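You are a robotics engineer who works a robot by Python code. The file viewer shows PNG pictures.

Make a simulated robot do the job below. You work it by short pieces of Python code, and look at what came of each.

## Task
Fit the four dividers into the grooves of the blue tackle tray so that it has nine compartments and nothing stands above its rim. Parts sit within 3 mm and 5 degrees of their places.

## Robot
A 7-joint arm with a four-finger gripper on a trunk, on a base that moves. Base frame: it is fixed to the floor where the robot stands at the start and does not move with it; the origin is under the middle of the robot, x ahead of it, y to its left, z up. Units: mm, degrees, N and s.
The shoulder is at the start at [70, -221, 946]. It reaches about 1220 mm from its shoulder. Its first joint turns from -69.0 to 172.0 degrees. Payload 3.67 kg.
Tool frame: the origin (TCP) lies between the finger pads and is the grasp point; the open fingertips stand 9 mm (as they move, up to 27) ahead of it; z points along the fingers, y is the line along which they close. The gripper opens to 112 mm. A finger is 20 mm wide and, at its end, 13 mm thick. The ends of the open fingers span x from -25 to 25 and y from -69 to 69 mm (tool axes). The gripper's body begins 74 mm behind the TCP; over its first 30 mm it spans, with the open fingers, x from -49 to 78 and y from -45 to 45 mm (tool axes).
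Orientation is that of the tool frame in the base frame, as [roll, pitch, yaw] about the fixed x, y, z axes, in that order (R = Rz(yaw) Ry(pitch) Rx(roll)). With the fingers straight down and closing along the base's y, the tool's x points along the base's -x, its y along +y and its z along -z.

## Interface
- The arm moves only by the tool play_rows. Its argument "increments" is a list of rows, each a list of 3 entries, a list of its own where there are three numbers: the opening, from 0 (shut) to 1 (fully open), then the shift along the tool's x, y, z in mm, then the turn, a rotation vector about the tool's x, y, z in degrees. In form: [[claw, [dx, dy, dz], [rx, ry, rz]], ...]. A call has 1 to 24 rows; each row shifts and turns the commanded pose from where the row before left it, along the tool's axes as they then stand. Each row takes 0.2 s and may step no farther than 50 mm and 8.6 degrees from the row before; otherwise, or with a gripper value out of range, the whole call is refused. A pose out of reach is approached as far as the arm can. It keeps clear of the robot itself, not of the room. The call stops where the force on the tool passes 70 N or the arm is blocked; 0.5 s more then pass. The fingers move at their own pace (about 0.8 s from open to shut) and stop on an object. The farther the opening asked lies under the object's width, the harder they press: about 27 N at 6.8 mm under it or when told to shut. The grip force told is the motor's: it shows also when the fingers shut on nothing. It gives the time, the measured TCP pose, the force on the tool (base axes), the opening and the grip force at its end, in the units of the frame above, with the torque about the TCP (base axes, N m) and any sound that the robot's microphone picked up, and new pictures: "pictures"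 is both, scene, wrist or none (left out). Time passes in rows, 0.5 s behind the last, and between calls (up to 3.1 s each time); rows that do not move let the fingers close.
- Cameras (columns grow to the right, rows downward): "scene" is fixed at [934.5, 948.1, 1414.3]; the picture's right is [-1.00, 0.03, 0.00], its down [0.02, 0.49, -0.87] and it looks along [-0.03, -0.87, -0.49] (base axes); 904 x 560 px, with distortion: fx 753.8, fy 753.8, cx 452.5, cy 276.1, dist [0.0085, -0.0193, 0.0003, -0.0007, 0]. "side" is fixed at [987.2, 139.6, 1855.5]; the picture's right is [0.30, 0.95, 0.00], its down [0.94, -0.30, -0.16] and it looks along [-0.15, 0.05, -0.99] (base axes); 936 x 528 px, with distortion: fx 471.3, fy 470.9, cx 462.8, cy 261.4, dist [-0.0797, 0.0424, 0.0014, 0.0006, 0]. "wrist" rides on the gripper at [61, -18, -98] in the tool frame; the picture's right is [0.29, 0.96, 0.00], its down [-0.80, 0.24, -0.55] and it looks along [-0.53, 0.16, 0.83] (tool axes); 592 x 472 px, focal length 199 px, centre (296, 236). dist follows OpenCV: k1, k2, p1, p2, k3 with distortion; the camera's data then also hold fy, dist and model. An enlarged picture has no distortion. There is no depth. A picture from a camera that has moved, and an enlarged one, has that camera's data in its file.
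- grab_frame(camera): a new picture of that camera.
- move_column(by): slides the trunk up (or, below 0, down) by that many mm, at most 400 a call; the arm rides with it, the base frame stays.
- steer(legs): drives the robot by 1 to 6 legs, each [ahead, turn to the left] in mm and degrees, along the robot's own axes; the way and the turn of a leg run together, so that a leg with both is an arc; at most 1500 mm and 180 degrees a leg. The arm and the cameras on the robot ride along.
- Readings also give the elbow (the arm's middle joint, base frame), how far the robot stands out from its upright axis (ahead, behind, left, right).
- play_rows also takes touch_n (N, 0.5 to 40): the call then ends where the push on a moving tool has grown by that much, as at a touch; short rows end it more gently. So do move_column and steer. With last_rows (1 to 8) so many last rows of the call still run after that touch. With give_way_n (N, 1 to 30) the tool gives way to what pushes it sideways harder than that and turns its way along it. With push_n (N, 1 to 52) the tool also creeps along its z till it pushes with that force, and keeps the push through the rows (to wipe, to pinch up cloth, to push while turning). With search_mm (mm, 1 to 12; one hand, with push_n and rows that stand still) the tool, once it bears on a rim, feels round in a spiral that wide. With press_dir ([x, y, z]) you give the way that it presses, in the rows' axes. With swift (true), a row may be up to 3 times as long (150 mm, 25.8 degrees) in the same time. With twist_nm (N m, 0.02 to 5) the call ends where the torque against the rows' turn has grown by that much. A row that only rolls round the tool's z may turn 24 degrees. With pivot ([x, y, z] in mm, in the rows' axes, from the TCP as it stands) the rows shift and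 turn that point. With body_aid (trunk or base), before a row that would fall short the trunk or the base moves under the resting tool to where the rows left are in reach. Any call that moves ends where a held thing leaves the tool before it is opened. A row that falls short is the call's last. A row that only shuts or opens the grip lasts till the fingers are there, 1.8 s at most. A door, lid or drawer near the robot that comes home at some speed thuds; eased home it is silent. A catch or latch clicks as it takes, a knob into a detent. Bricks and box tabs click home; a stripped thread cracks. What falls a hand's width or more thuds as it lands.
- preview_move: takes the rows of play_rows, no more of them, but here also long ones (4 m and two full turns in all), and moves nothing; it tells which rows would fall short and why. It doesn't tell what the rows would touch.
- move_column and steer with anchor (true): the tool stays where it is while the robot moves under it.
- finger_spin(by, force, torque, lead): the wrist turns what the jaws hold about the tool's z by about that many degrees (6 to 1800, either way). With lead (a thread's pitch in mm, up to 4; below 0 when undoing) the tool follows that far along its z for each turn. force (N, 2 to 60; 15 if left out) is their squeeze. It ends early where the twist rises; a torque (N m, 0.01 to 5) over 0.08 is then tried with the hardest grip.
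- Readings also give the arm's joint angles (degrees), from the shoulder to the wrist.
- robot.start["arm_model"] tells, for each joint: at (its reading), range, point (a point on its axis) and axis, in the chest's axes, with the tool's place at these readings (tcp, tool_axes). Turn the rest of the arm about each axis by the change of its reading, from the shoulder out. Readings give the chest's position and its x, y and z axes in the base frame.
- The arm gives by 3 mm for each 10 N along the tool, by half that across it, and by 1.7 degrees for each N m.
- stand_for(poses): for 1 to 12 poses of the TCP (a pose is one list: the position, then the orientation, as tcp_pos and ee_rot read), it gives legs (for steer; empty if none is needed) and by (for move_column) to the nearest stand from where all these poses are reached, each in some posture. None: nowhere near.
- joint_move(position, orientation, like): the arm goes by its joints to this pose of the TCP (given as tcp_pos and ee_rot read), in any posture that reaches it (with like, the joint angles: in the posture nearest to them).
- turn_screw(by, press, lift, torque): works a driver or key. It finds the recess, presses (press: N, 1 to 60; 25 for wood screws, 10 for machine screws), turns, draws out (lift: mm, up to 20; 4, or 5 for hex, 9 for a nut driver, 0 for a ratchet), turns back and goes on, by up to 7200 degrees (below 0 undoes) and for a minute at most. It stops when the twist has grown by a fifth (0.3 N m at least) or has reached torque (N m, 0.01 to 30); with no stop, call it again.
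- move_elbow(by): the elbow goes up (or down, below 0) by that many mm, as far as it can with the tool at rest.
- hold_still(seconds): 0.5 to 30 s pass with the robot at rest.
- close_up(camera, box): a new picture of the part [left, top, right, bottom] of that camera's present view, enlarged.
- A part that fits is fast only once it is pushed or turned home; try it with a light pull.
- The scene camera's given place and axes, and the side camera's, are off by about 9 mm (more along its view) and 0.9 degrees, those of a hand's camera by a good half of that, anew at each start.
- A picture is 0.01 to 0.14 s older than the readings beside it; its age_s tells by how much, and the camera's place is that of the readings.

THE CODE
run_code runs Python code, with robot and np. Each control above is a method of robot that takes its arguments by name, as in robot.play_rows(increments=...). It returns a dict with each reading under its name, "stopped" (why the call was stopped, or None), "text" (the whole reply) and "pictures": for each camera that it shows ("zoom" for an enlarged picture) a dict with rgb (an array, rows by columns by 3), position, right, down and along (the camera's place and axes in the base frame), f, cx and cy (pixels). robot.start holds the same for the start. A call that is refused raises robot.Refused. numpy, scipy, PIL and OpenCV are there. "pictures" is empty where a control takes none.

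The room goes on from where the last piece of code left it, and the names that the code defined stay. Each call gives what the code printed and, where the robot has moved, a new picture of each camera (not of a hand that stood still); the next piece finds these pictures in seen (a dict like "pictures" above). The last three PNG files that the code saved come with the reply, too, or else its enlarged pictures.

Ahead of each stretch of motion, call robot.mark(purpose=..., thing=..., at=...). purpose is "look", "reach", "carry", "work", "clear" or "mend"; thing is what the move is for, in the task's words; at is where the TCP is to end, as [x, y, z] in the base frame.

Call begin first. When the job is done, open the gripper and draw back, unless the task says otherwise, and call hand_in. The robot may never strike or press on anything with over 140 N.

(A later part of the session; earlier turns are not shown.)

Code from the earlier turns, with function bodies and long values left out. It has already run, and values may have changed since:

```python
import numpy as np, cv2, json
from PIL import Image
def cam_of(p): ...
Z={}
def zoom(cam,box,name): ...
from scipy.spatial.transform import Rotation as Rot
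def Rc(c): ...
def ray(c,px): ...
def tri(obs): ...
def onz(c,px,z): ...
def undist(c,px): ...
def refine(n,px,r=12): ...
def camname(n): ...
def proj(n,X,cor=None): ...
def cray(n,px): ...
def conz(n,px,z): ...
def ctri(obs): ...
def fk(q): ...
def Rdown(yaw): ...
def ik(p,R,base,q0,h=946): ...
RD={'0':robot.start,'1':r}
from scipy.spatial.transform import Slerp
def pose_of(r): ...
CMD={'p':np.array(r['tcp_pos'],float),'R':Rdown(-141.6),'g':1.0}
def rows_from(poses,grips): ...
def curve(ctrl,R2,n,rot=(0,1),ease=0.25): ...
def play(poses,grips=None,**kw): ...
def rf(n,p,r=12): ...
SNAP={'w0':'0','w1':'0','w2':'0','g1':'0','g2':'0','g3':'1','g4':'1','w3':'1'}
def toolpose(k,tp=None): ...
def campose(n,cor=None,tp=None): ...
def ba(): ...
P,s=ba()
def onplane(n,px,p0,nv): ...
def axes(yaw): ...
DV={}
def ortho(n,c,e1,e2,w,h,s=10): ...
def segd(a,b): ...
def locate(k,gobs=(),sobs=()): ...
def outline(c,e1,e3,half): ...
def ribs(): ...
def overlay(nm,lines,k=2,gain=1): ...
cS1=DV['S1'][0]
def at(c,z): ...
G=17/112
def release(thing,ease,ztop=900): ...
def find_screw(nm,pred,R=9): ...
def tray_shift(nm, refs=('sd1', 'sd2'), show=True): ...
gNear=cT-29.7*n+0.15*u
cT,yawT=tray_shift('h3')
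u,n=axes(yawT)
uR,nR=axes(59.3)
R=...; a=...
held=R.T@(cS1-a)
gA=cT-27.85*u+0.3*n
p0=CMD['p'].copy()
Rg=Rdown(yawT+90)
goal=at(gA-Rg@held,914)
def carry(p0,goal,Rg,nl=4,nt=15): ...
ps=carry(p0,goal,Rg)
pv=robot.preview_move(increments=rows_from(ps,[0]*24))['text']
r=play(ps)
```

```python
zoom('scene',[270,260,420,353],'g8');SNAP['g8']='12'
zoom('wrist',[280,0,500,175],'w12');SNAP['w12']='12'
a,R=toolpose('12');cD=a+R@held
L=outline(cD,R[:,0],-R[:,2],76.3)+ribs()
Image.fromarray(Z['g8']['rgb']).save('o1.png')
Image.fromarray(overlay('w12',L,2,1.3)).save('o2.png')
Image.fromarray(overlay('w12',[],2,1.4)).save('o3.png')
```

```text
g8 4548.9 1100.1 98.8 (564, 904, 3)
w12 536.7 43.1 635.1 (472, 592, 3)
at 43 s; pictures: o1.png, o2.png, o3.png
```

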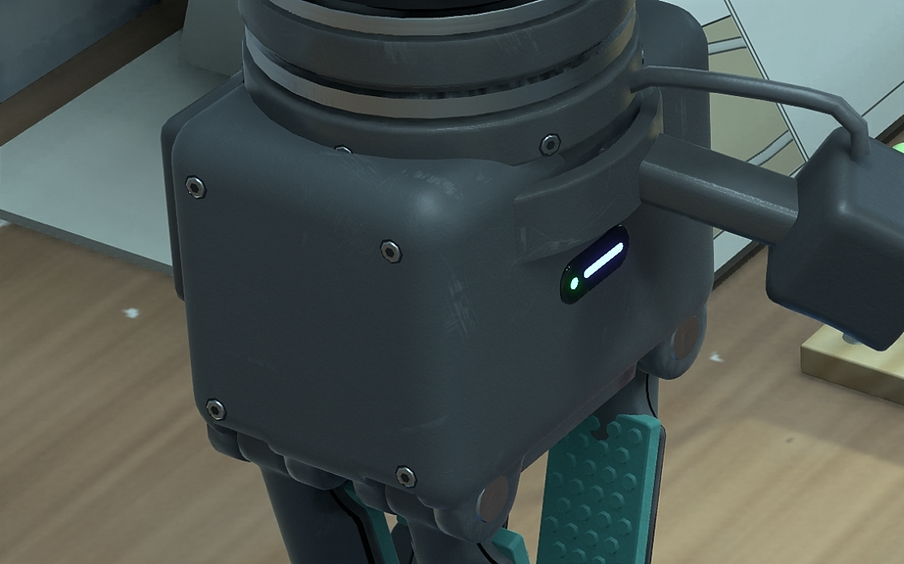

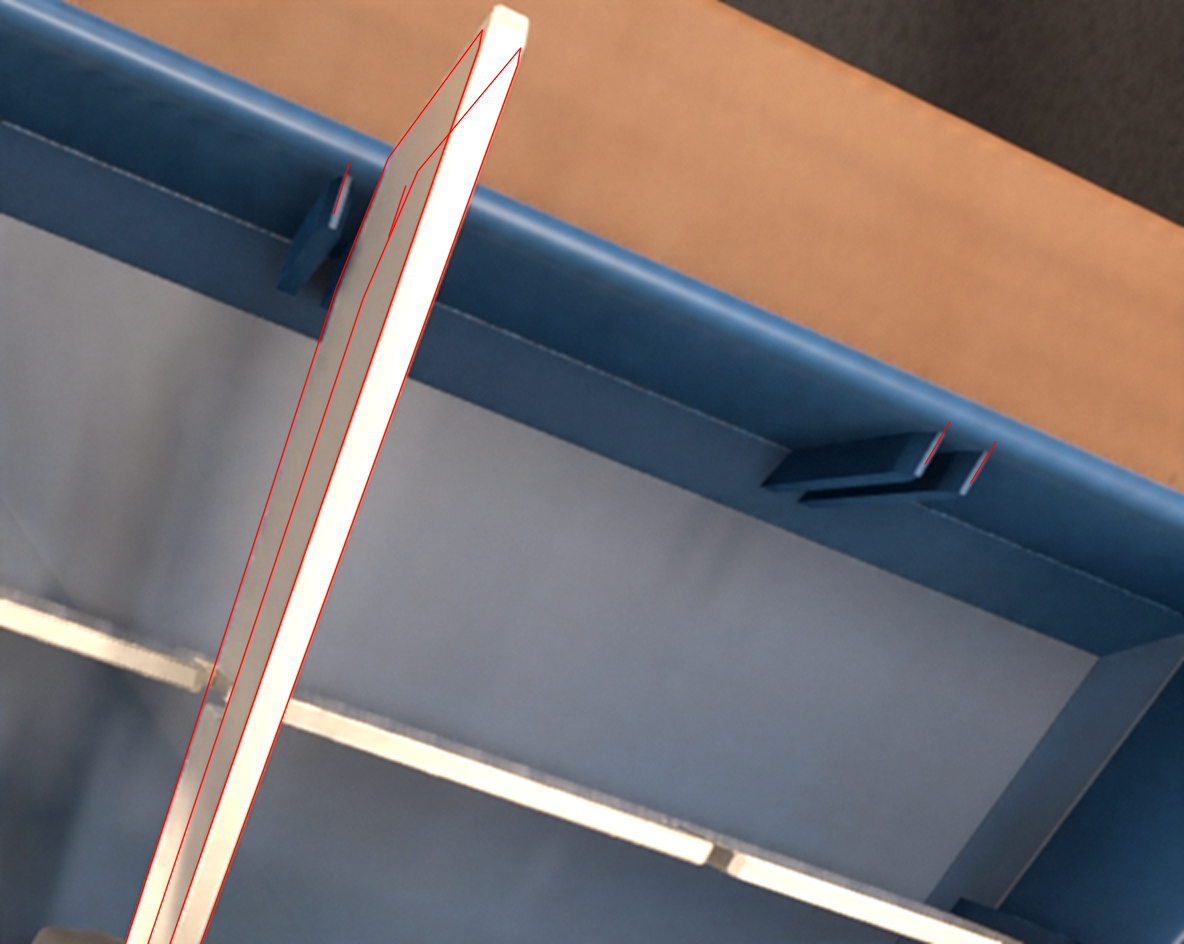

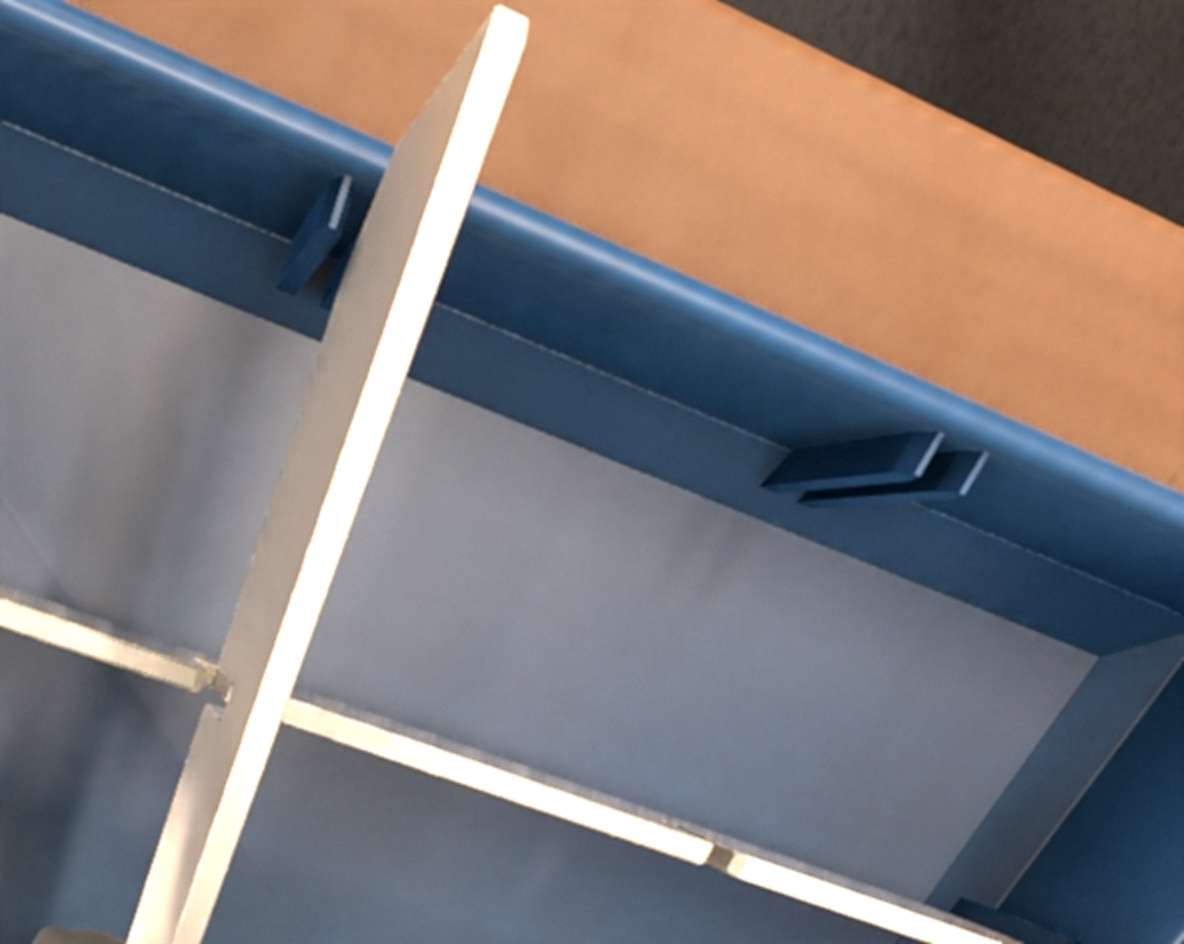

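```python
def ribpt(uu,nn):return at(cT+uu*u+nn*n,862.3)
P['r1']=ribpt(-30.95,-74.7);P['r2']=ribpt(41.95,-74.7);P['r3']=ribpt(48.15,-74.7)
P['e1']=at(cT+110.2*u-29.25*n,864.5);P['e2']=at(cT+110.2*u+22.6*n,864.5)
a,R=locate('12',[('g8','up',-1,1,(195,187)),('g8','up',1,1,(390.5,251.5)),('g8','lo',-1,1,(216,410)),('g8','lo',1,1,(406,477))],[('w12','r1',(169.7,100.5)),('w12','r2',(464.3,226.7)),('w12','r3',(486.8,236.3)),('w11','e1',(471,302.3)),('w11','e2',(397,389.5))])
cD=a+R@held;print('divider rel groove u,n',(cD-gA)@u,(cD-gA)@n,cD[2])
for o in ([('h1',(198,89.5)),('h3',(349,445))],[('h1',(672,271)),('w12',(254,12))]):
    X,e=ctri(o);print((X-gA)@u,(X-gA)@n,X[2],e)
zoom('scene',[295,362,445,455],'h2')
L=outline(cD,R[:,0],-R[:,2],76.3)+ribs()
Image.fromarray(overlay('h2',L,2,1.1)).save('o1.png')
Image.fromarray(overlay('h3',L,6,1)[2100:2800,1800:2400]).save('o2.png')
```

```text
tool [1007.88  304.    913.46] [179.83   0.15 148.92] res [ 0.3  -0.35  0.37 -0.59 -0.54 -0.02  0.04  0.31 -0.58 -0.27 -0.2  -0.66 -0.12 -0.63  0.36  2.34  0.58  1.83]
divider rel groove u,n -0.3541513636260109 0.5451414712521111 906.325643050614
-3.4612483671832988 75.59623349512924 905.6873647492249 [0.5 0.5]
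-0.1500227287357631 -75.53285623274267 907.4927517902981 [0.11 0.11]
h2 4546.4 948.9 -516.1 (564, 904, 3)
at 43 s; pictures: o1.png, o2.png
```

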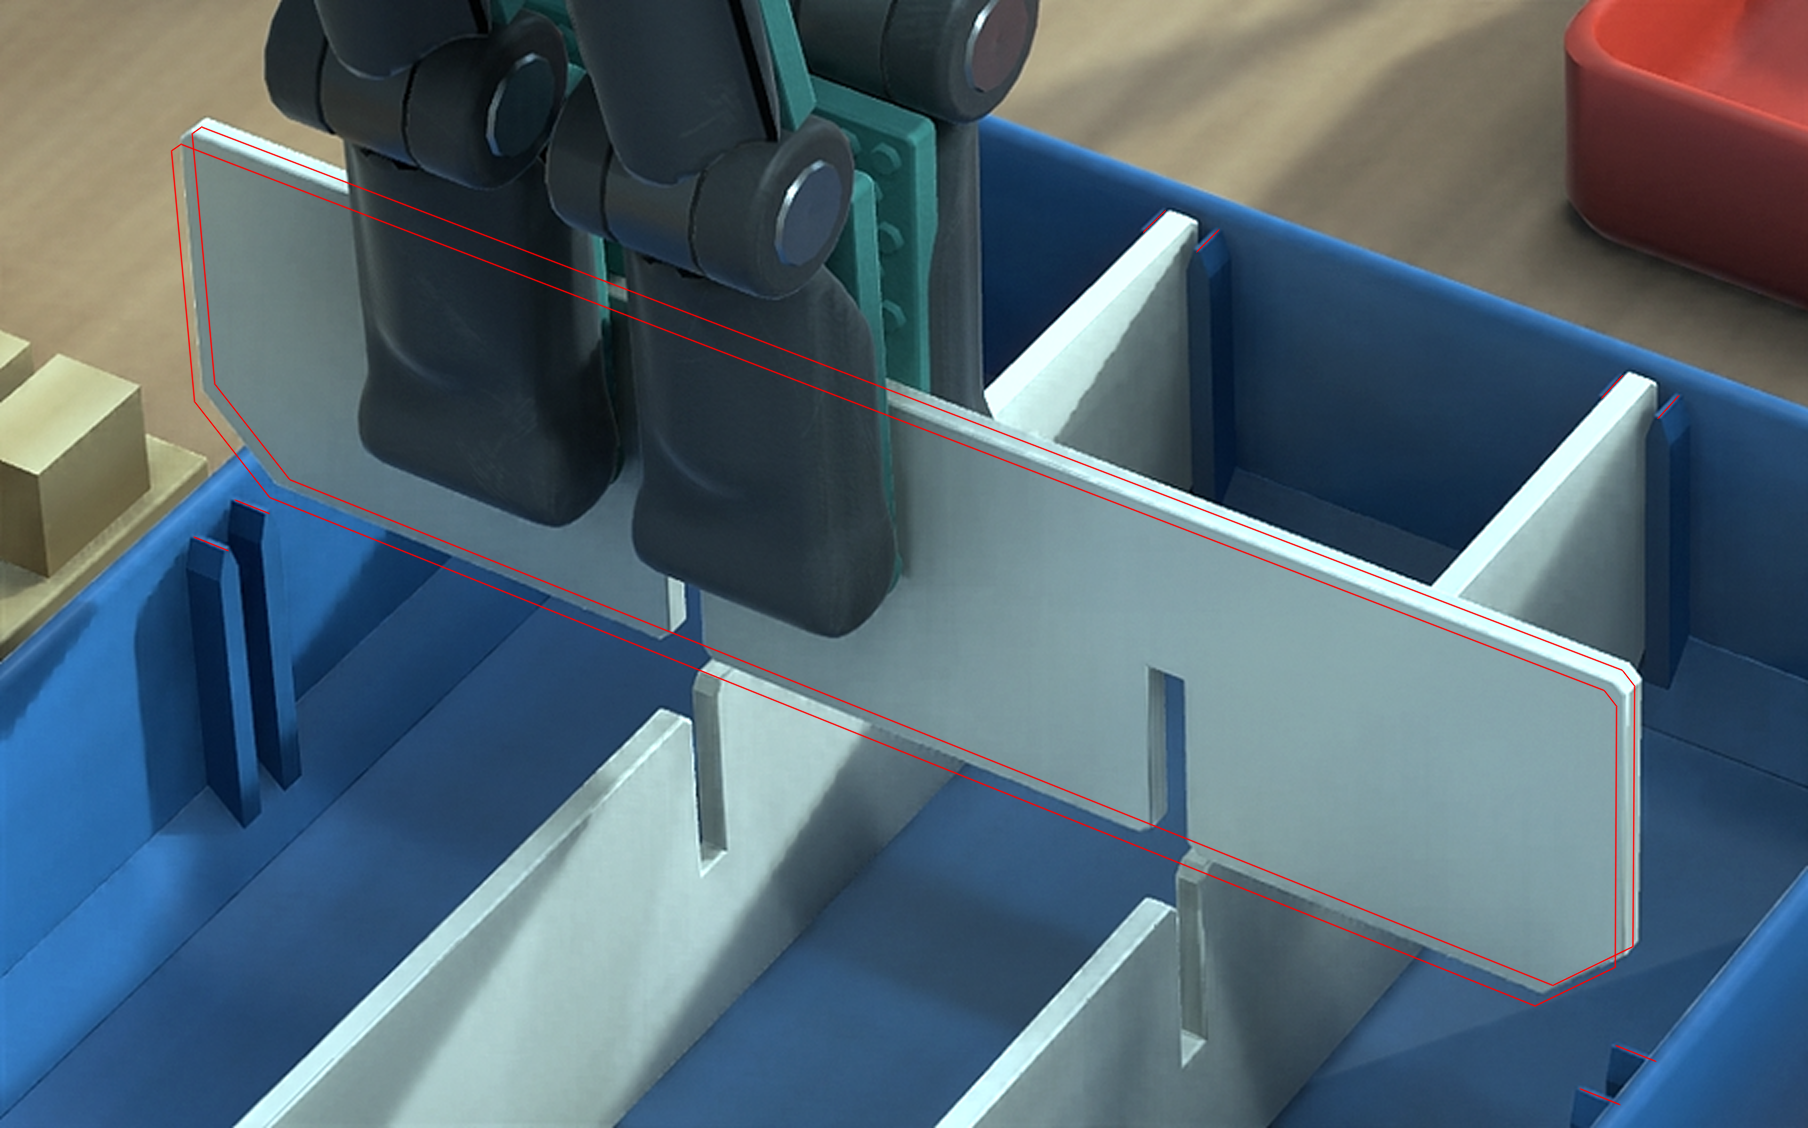

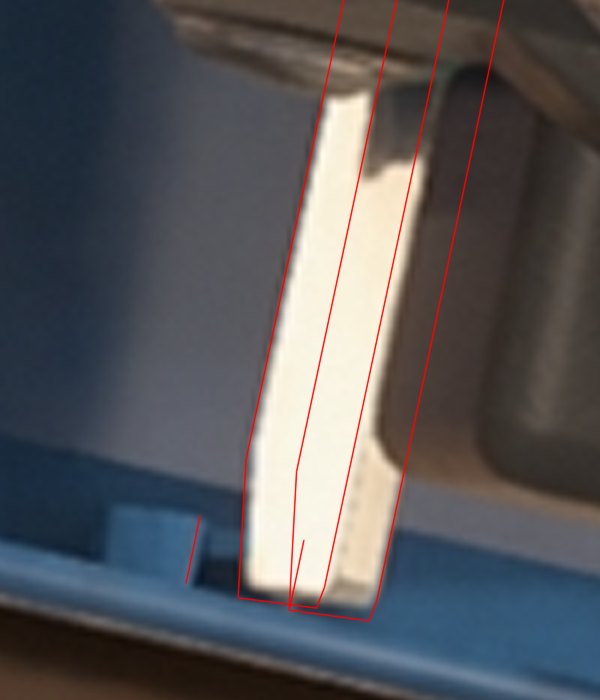

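```python
dR=Rdown(yawT+90)@R.T
p1=CMD['p']+0.4*u+0.1*n;R1=dR@CMD['R']
robot.mark(purpose='carry',thing='first short divider',at=(p1-[0,0,43]).tolist())
ps=[(p1-[0,0,d],R1) for d in [1.5,4,7.5,12,17,22,27,32,37,41,44,46.2]]
r=play(ps,touch_n=10);RD['13']=r
zoom('scene',[295,385,455,485],'h1');zoom('wrist',[200,0,560,287],'w11');zoom('side',[480,268,636,356],'h3');SNAP.update(h1='13',w11='13')
```

```text
time: 45.5
tcp_pos: [1008.1, 304.2, 869.0]
ee_rot: [179.7, 0.0, 149.4]
ft_force: [1.4, -0.3, 10.5]
ft_torque: [0.06, 0.08, -0.03]
opening: 3.0
finger_force: 23.1
joint angles: [163.3, 9.8, -10.1, 120.5, -9.4, -41.5, 63.6]
elbow: [715.3, 119.0, 1425.7]
joints allow a turn about the tool's z of: [110.0, -280.0]
trunk travel left (down, up): [-394.0, 446.0]
robot x, y, heading: [322.6, 208.8, 38.5]
stands out: [654.0, 280.0, 300.0, 406.0]
chest position: [320.9, 212.2, 946.0]
chest axes: [[0.7831, 0.6218, 0.0003], [-0.6218, 0.7831, 0.0002], [-0.0001, -0.0003, 1.0]]
CMD [1007.97  304.98  867.8 ] [-179.83   -0.15  149.53]
h1 4255.1 888.9 -614.1 (564, 904, 3)
w11 328.0 157.9 388.1 (472, 592, 3)
h3 2780.4 -99.8 -38.8 (526, 936, 3)
at 46 s; pictures: scene, wrist, side, 113_zoom.png, 114_zoom.png, 115_zoom.png
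```

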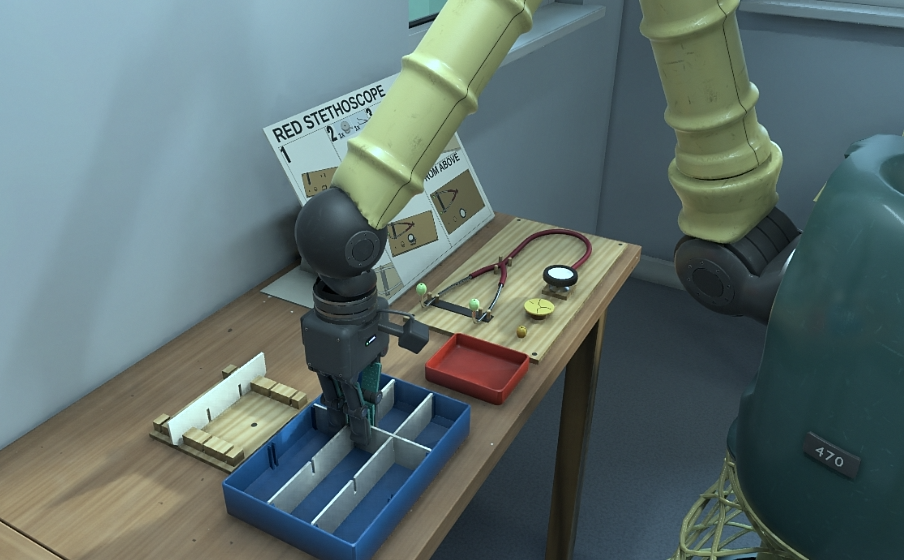

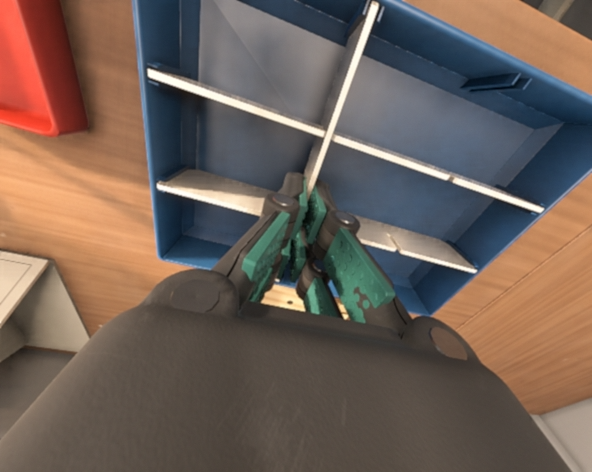

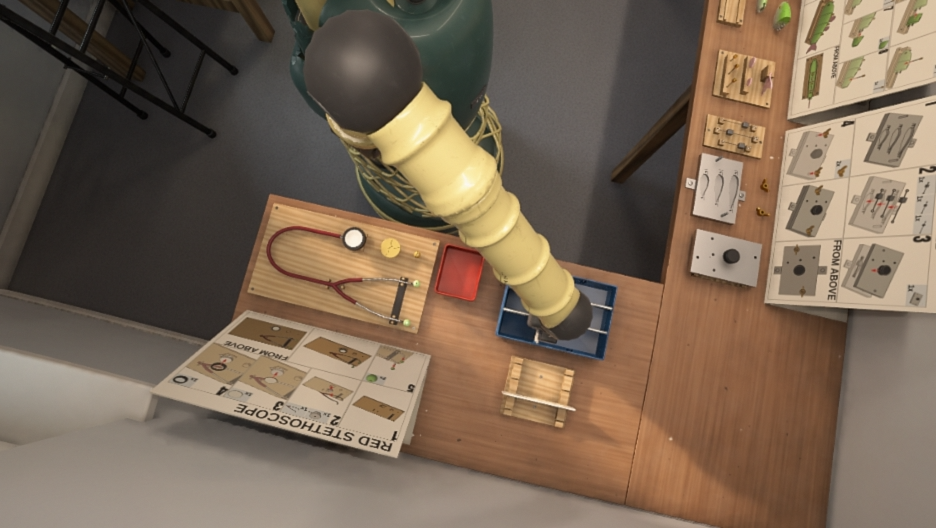

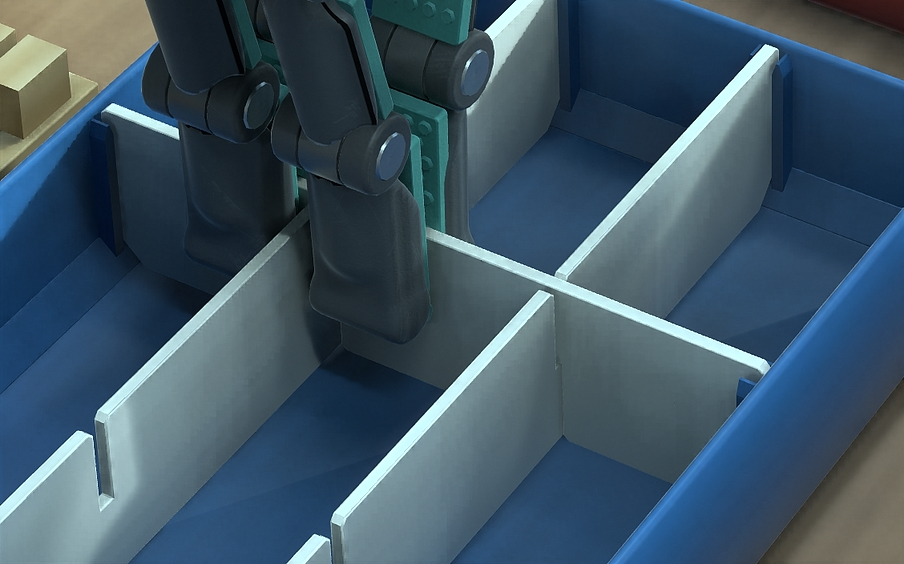

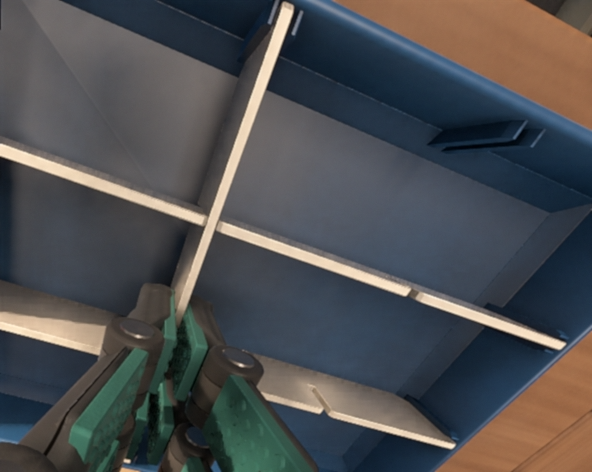

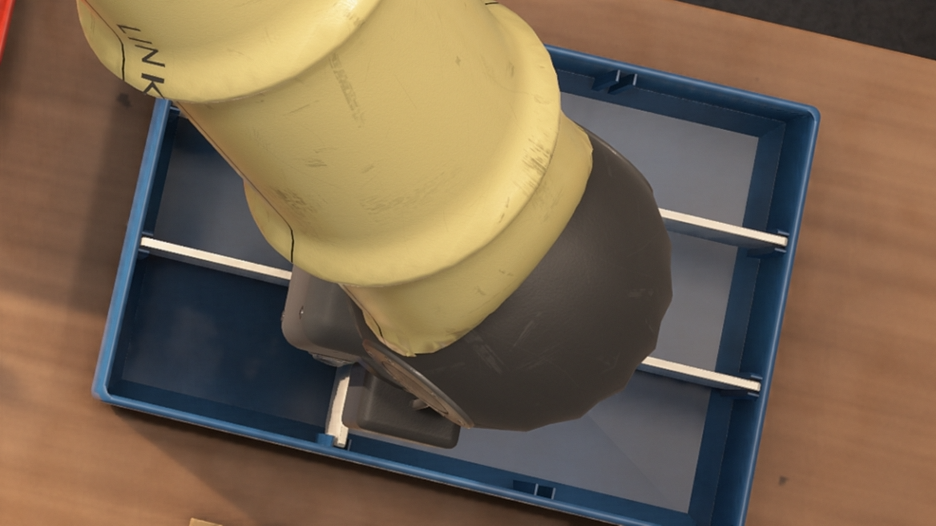

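```python
r=release('first short divider',2.5,902);RD['14']=r
# best guess of the true pose: the seated pose seen before, and the new reading
pr,Rr=pose_of(r);est=at(a+0.4*u+0.1*n,901.5)
print('est',est,'read',pr)
CMD['p']=0.65*est+0.35*pr;CMD['R']=Slerp([0,1],Rot.from_matrix([Rdown(yawT+90),Rr]))(0.7).as_matrix()
cS2=DV['S2'][0];goal=at(cS2+22.0*uR,871.5);p0=CMD['p'].copy()
robot.mark(purpose='reach',thing='second short divider',at=goal.tolist())
ps=curve([at(p0*.85+goal*.15,920),at(goal,922),at(goal,893),goal],Rdown(239.3),17,ease=.25)
nt=13;tt=(np.arange(nt)+.5)/nt;v=np.minimum(1,np.minimum(tt,1-tt)/.17);s_=np.append(np.clip(np.cumsum(v)/v.sum(),0,1),[1]*4);sl=Slerp([0,1],Rot.from_matrix([CMD['R'],Rdown(239.3)]))
over=curve([at(p0*.85+goal*.15,920),at(goal,925),at(goal,906)],Rdown(239.3),13,ease=.15)
ps=[(p_,sl(k).as_matrix()) for p_,k in zip([o[0] for o in over]+[at(goal,z) for z in (895,884,875.5,871.5)],s_)]
pv=robot.preview_move(increments=rows_from(ps,[G]*24))['text'];print(pv);assert 'every row' in pv
r=play(ps,G);RD['15']=r
zoom('scene',[110,280,310,470],'h1');zoom('wrist',[80,0,440,287],'w11');zoom('side',[480,272,636,360],'h3');SNAP.update(h1='15',w11='15')
```

```text
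time: 47.2
tcp_pos: [1007.9, 304.0, 900.6]
ee_rot: [-179.7, 0.2, 149.4]
ft_force: [-0.5, -0.5, -0.6]
ft_torque: [0.0, -0.01, 0.0]
opening: 16.8
finger_force: 0.2
joint angles: [165.7, 9.7, -9.6, 119.2, -10.2, -45.5, 64.5]
elbow: [696.6, 107.4, 1432.1]
joints allow a turn about the tool's z of: [100.0, -280.0]
trunk travel left (down, up): [-394.0, 446.0]
robot x, y, heading: [322.6, 208.8, 38.5]
stands out: [655.0, 280.0, 300.0, 406.0]
chest position: [321.3, 212.2, 946.3]
chest axes: [[0.7831, 0.6219, -0.0002], [-0.6219, 0.7831, 0.0005], [0.0005, -0.0003, 1.0]]
CMD [1007.97  304.98  902.  ] [-179.83   -0.15  149.53]
est [1008.17  304.29  901.5 ] read [1007.9  304.   900.6]
every row is in reach
time: 50.9
tcp_pos: [1178.4, 262.1, 871.0]
ee_rot: [179.9, 0.1, -120.7]
ft_force: [0.5, 0.4, -0.3]
ft_torque: [0.05, -0.01, 0.01]
opening: 16.8
finger_force: 0.0
joint angles: [155.7, 37.9, 3.1, 99.3, -41.9, -60.3, -11.6]
elbow: [867.6, -42.0, 1304.8]
joints allow a turn about the tool's z of: [260.0, -170.0]
trunk travel left (down, up): [-394.0, 446.0]
robot x, y, heading: [322.6, 208.8, 38.4]
stands out: [760.0, 280.0, 300.0, 627.0]
chest position: [322.1, 210.1, 945.6]
chest axes: [[0.7832, 0.6218, -0.0004], [-0.6218, 0.7832, 0.0009], [0.0009, -0.0005, 1.0]]
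CMD [1178.29  261.61  871.5 ] [-180.     0.  -120.7]
h1 2240.2 1171.3 -11.4 (564, 904, 3)
w11 328.0 355.2 388.1 (472, 592, 3)
h3 2780.4 -99.8 -62.9 (526, 936, 3)
at 51 s; pictures: scene, wrist, side, 120_zoom.png, 121_zoom.png, 122_zoom.png
```

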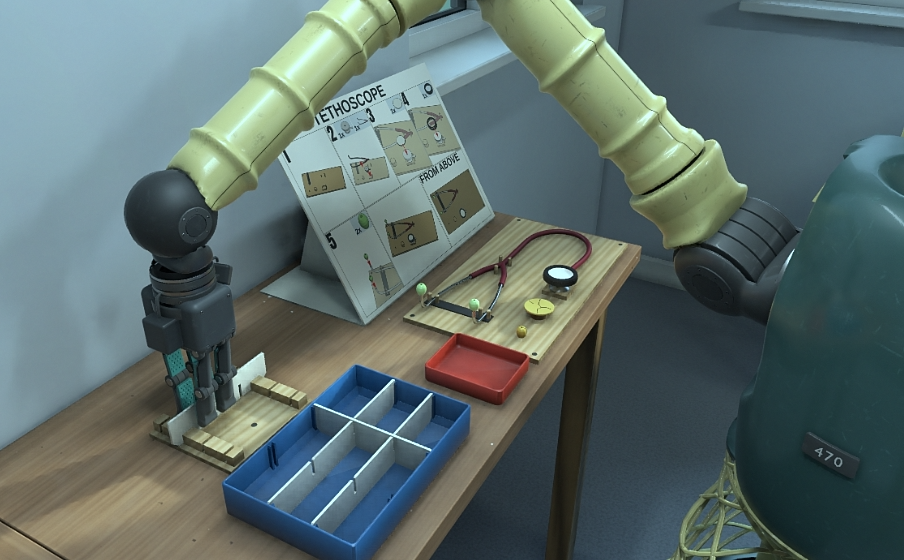

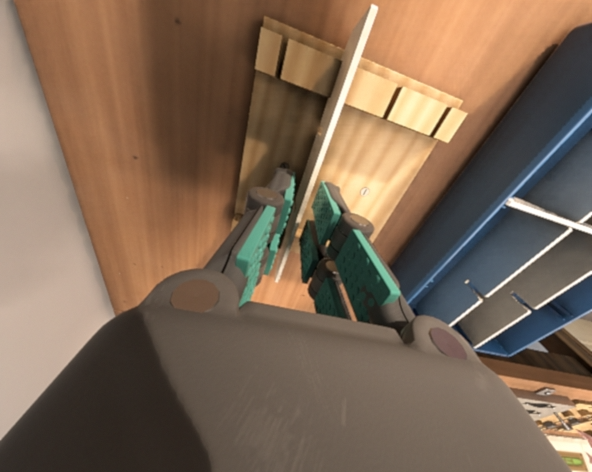

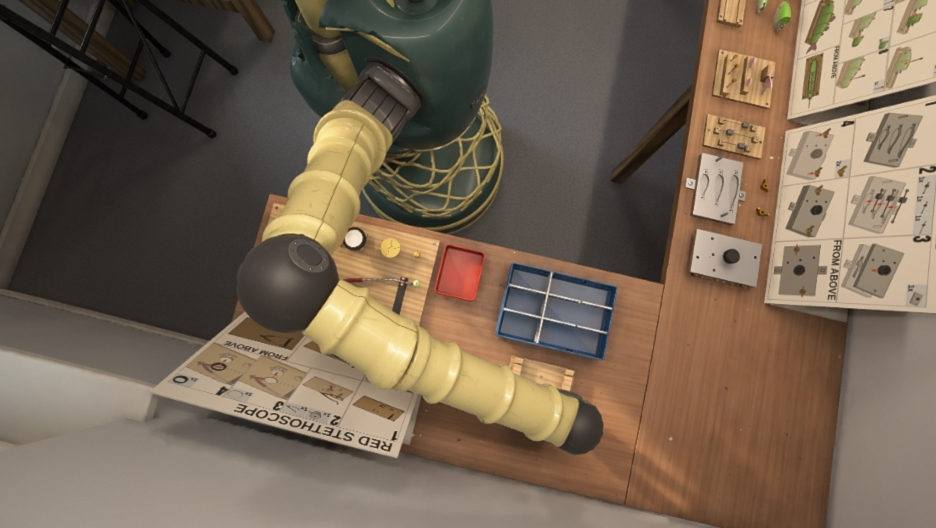

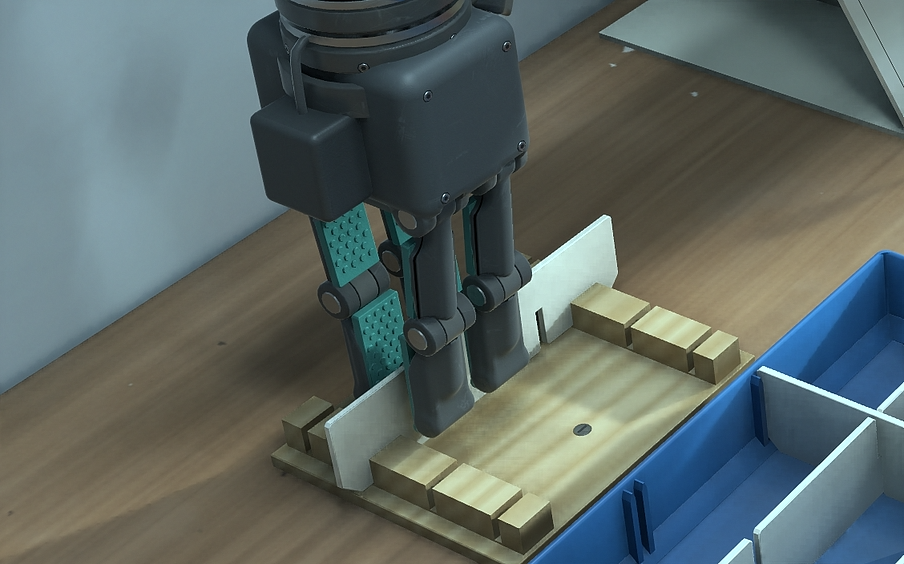

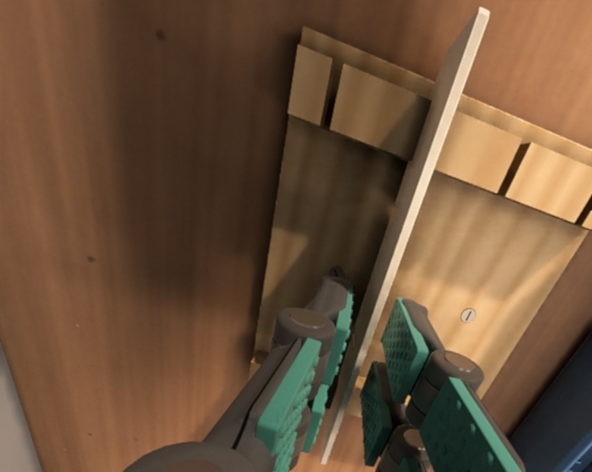

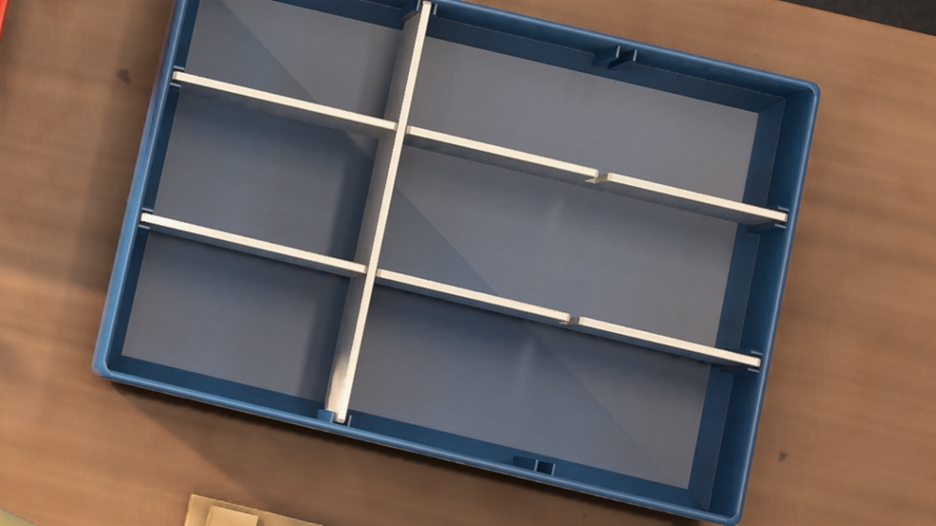

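```python
cT,yawT=tray_shift('h3');u,n=axes(yawT)
for px in [(603,175.5),(575,319.5)]:
    X=conz('h3',px,864.3);print('slot',(X-cT)@u,(X-cT)@n)
a,R=locate('15',[('h1','up',-1,1,(428,95.5)),('h1','up',1,1,(507,46)),('h1','lo',-1,1,(446,198)),('h1','lo',1,1,(522,146))],[('w11','t10',(91,259)),('w11','t8',(160.5,34.5)),('w11','S2a',(484,12)),('w11','S2b',(324.5,461))])
held=R.T@(cS2-a);print('held',held)
assert abs(held[0]-22)<1.4 and abs(held[1])<1.3
held[1]=0;CMD['p']=a.copy();CMD['R']=R.copy()
r=play([(a,R)],0)
assert 1.5<r['opening']<4
gB=cT+45.05*u+0.3*n
p0=CMD['p'].copy();Rg=Rdown(yawT+90);pitch0=Rot.from_matrix(R).as_euler('xyz',degrees=True)[1]
goal=at(gB-Rg@held,913.5)
robot.mark(purpose='carry',thing='second short divider',at=goal.tolist())
ps=carry(p0,goal,Rg)
pv=robot.preview_move(increments=rows_from(ps,[0]*24))['text'];print(pv);assert 'every row' in pv
r=play(ps);RD['16']=r
zoom('scene',[225,300,425,520],'h1');zoom('wrist',[140,0,500,287],'w11');zoom('side',[500,272,656,360],'h3');SNAP.update(h1='16',w11='16')
```

```text
[[-108.    -29.7    -0.7    -0.1     0.41]
 [ 108.    -29.7    -0.8     0.8     0.32]
 [  45.    -73.     -0.7     0.      0.98]
 [ -27.85   73.     -0.7     0.      0.43]
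 [  45.     73.     -0.6     0.      0.85]
 [-111.     76.     -0.8    -0.2     0.98]
 [ 111.    -76.     -0.7     0.      0.98]]
du,dn,dyaw -0.719144868072904 -0.06256448790108347 -0.03677329846791877
slot 45.06006066888748 -29.382759920031617
slot 45.17185563949514 22.5542300808795
tool [1178.09  261.44  871.11] [-179.98    0.17 -120.64] res [-0.17 -0.21 -0.19 -0.43 -0.58 -0.41 -0.18 -0.6   0.07 -0.63  0.37  0.29 -0.58 -0.99 -1.05  2.9 ]
held [21.76 -0.06  6.09]
time: 51.7
tcp_pos: [1178.3, 262.1, 871.1]
ee_rot: [180.0, 0.2, -120.7]
ft_force: [0.7, -0.4, 0.8]
mean force: [0.38, 0.14, -0.41]
ft_torque: [0.0, -0.03, -0.04]
opening: 2.8
finger_force: 23.3
joint angles: [155.6, 37.8, 3.1, 99.3, -41.9, -60.2, -11.5]
elbow: [871.0, -37.7, 1304.9]
joints allow a turn about the tool's z of: [260.0, -170.0]
trunk travel left (down, up): [-394.0, 446.0]
robot x, y, heading: [322.6, 208.8, 38.4]
stands out: [761.0, 280.0, 300.0, 626.0]
chest position: [321.9, 210.2, 945.6]
chest axes: [[0.7832, 0.6218, -0.0003], [-0.6218, 0.7832, 0.0007], [0.0007, -0.0004, 1.0]]
CMD [1178.09  261.44  871.11] [-179.98    0.17 -120.64]
every row is in reach
time: 56.7
tcp_pos: [1044.8, 368.4, 913.6]
ee_rot: [180.0, -0.2, 149.5]
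ft_force: [0.9, 0.4, 0.1]
ft_torque: [0.01, -0.04, 0.0]
opening: 2.8
finger_force: 23.7
joint angles: [160.4, 8.6, -5.7, 110.1, -7.9, -49.8, 65.8]
elbow: [726.7, 146.4, 1416.3]
joints allow a turn about the tool's z of: [100.0, -280.0]
trunk travel left (down, up): [-394.0, 446.0]
robot x, y, heading: [322.6, 208.8, 38.5]
stands out: [722.0, 280.0, 300.0, 380.0]
chest position: [321.7, 210.4, 946.0]
chest axes: [[0.7831, 0.6219, -0.0002], [-0.6219, 0.7831, 0.0004], [0.0004, -0.0002, 1.0]]
CMD [1044.88  367.34  913.5 ] [180.     0.   149.19]
h1 1934.5 778.6 -61.2 (564, 904, 3)
w11 328.0 256.5 388.1 (472, 592, 3)
h3 2775.0 -218.6 -62.8 (526, 936, 3)
at 57 s; pictures: scene, wrist, side, 127_zoom.png, 128_zoom.png, 129_zoom.png
```

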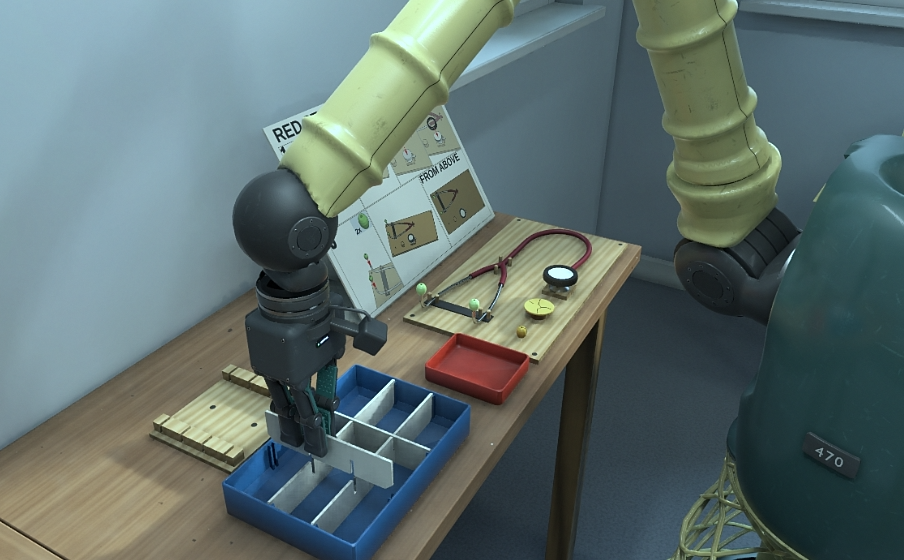

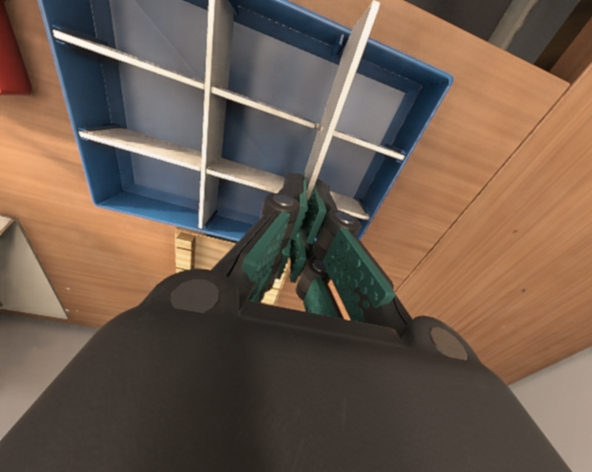

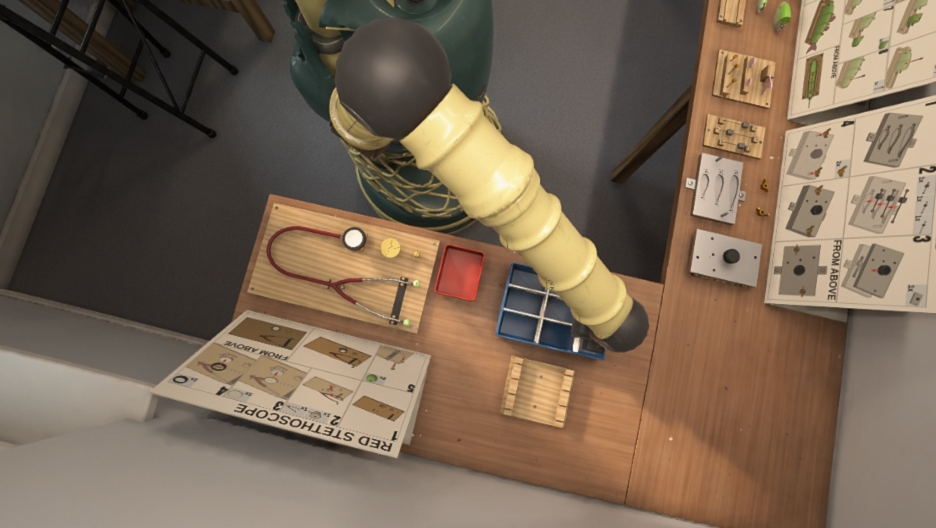

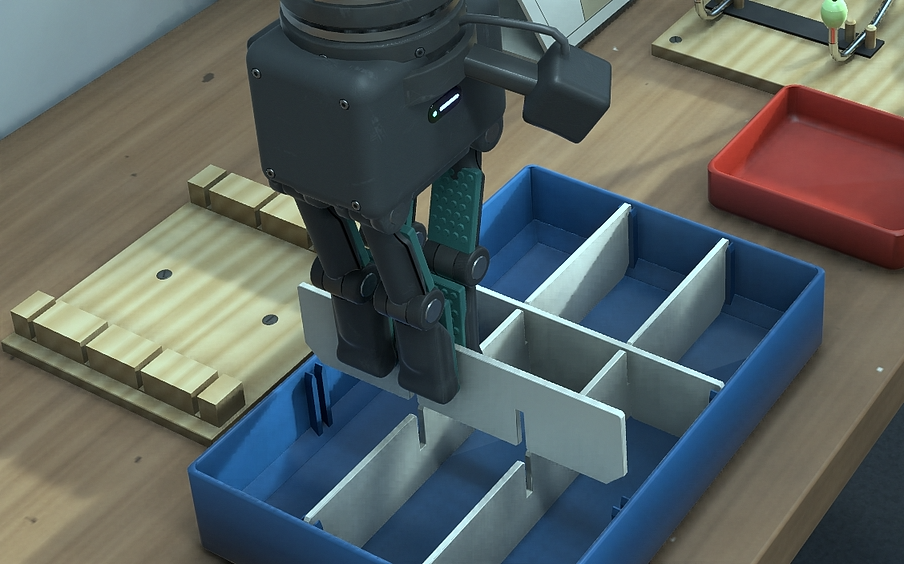

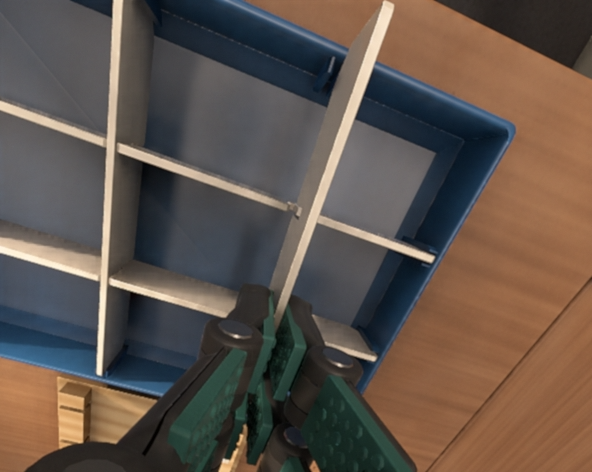

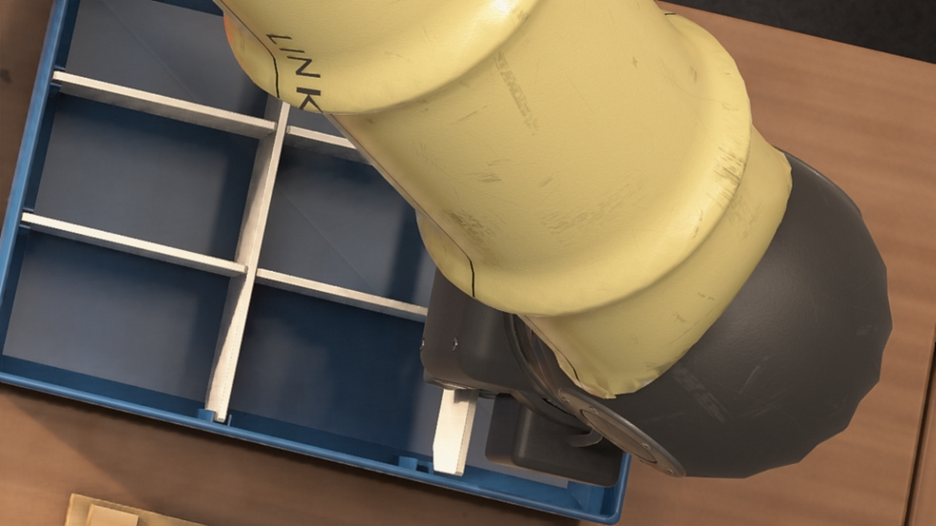

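```python
zoom('wrist',[280,0,500,175],'w12');SNAP['w12']='16'
zoom('scene',[252,405,402,498],'h2')
P['r2']=ribpt(41.95,-74.7);P['e1']=at(cT+110.2*u-29.4*n,864.5);P['e2']=at(cT+110.2*u+22.6*n,864.5)
a,R=locate('16',[('h1','up',-1,1,(256.5,73)),('h1','up',1,1,(345,104.5)),('h1','lo',-1,1,(270.5,174)),('h1','lo',1,1,(356,206.5))],[('w11','r2',(331.5,66)),('w11','e1',(431.5,258.7)),('w11','e2',(373.5,357.5))])
cD=a+R@held;print('divider rel groove u,n',(cD-gB)@u,(cD-gB)@n,cD[2])
L=outline(cD,R[:,0],-R[:,2],76.3)+ribs()
Image.fromarray(overlay('h2',L,2,1.1)).save('o1.png')
Image.fromarray(overlay('h3',L,6,1)[2250:2950,2300:2950]).save('o2.png')
Image.fromarray(overlay('w12',L,2,1.3)).save('o3.png')
```

```text
w12 536.7 43.1 635.1 (472, 592, 3)
h2 4548.9 1208.2 -775.4 (564, 904, 3)
tool [1045.21  368.44  914.03] [179.99  -0.07 149.48] res [-0.17  0.1  -0.64 -0.14 -0.12 -0.77  0.07 -0.62 -0.75 -1.36 -0.3   1.99  0.78  2.23]
divider rel groove u,n 1.0029489008672796 -0.2950308730733579 907.9700889399269
at 57 s; pictures: o1.png, o2.png, o3.png
```

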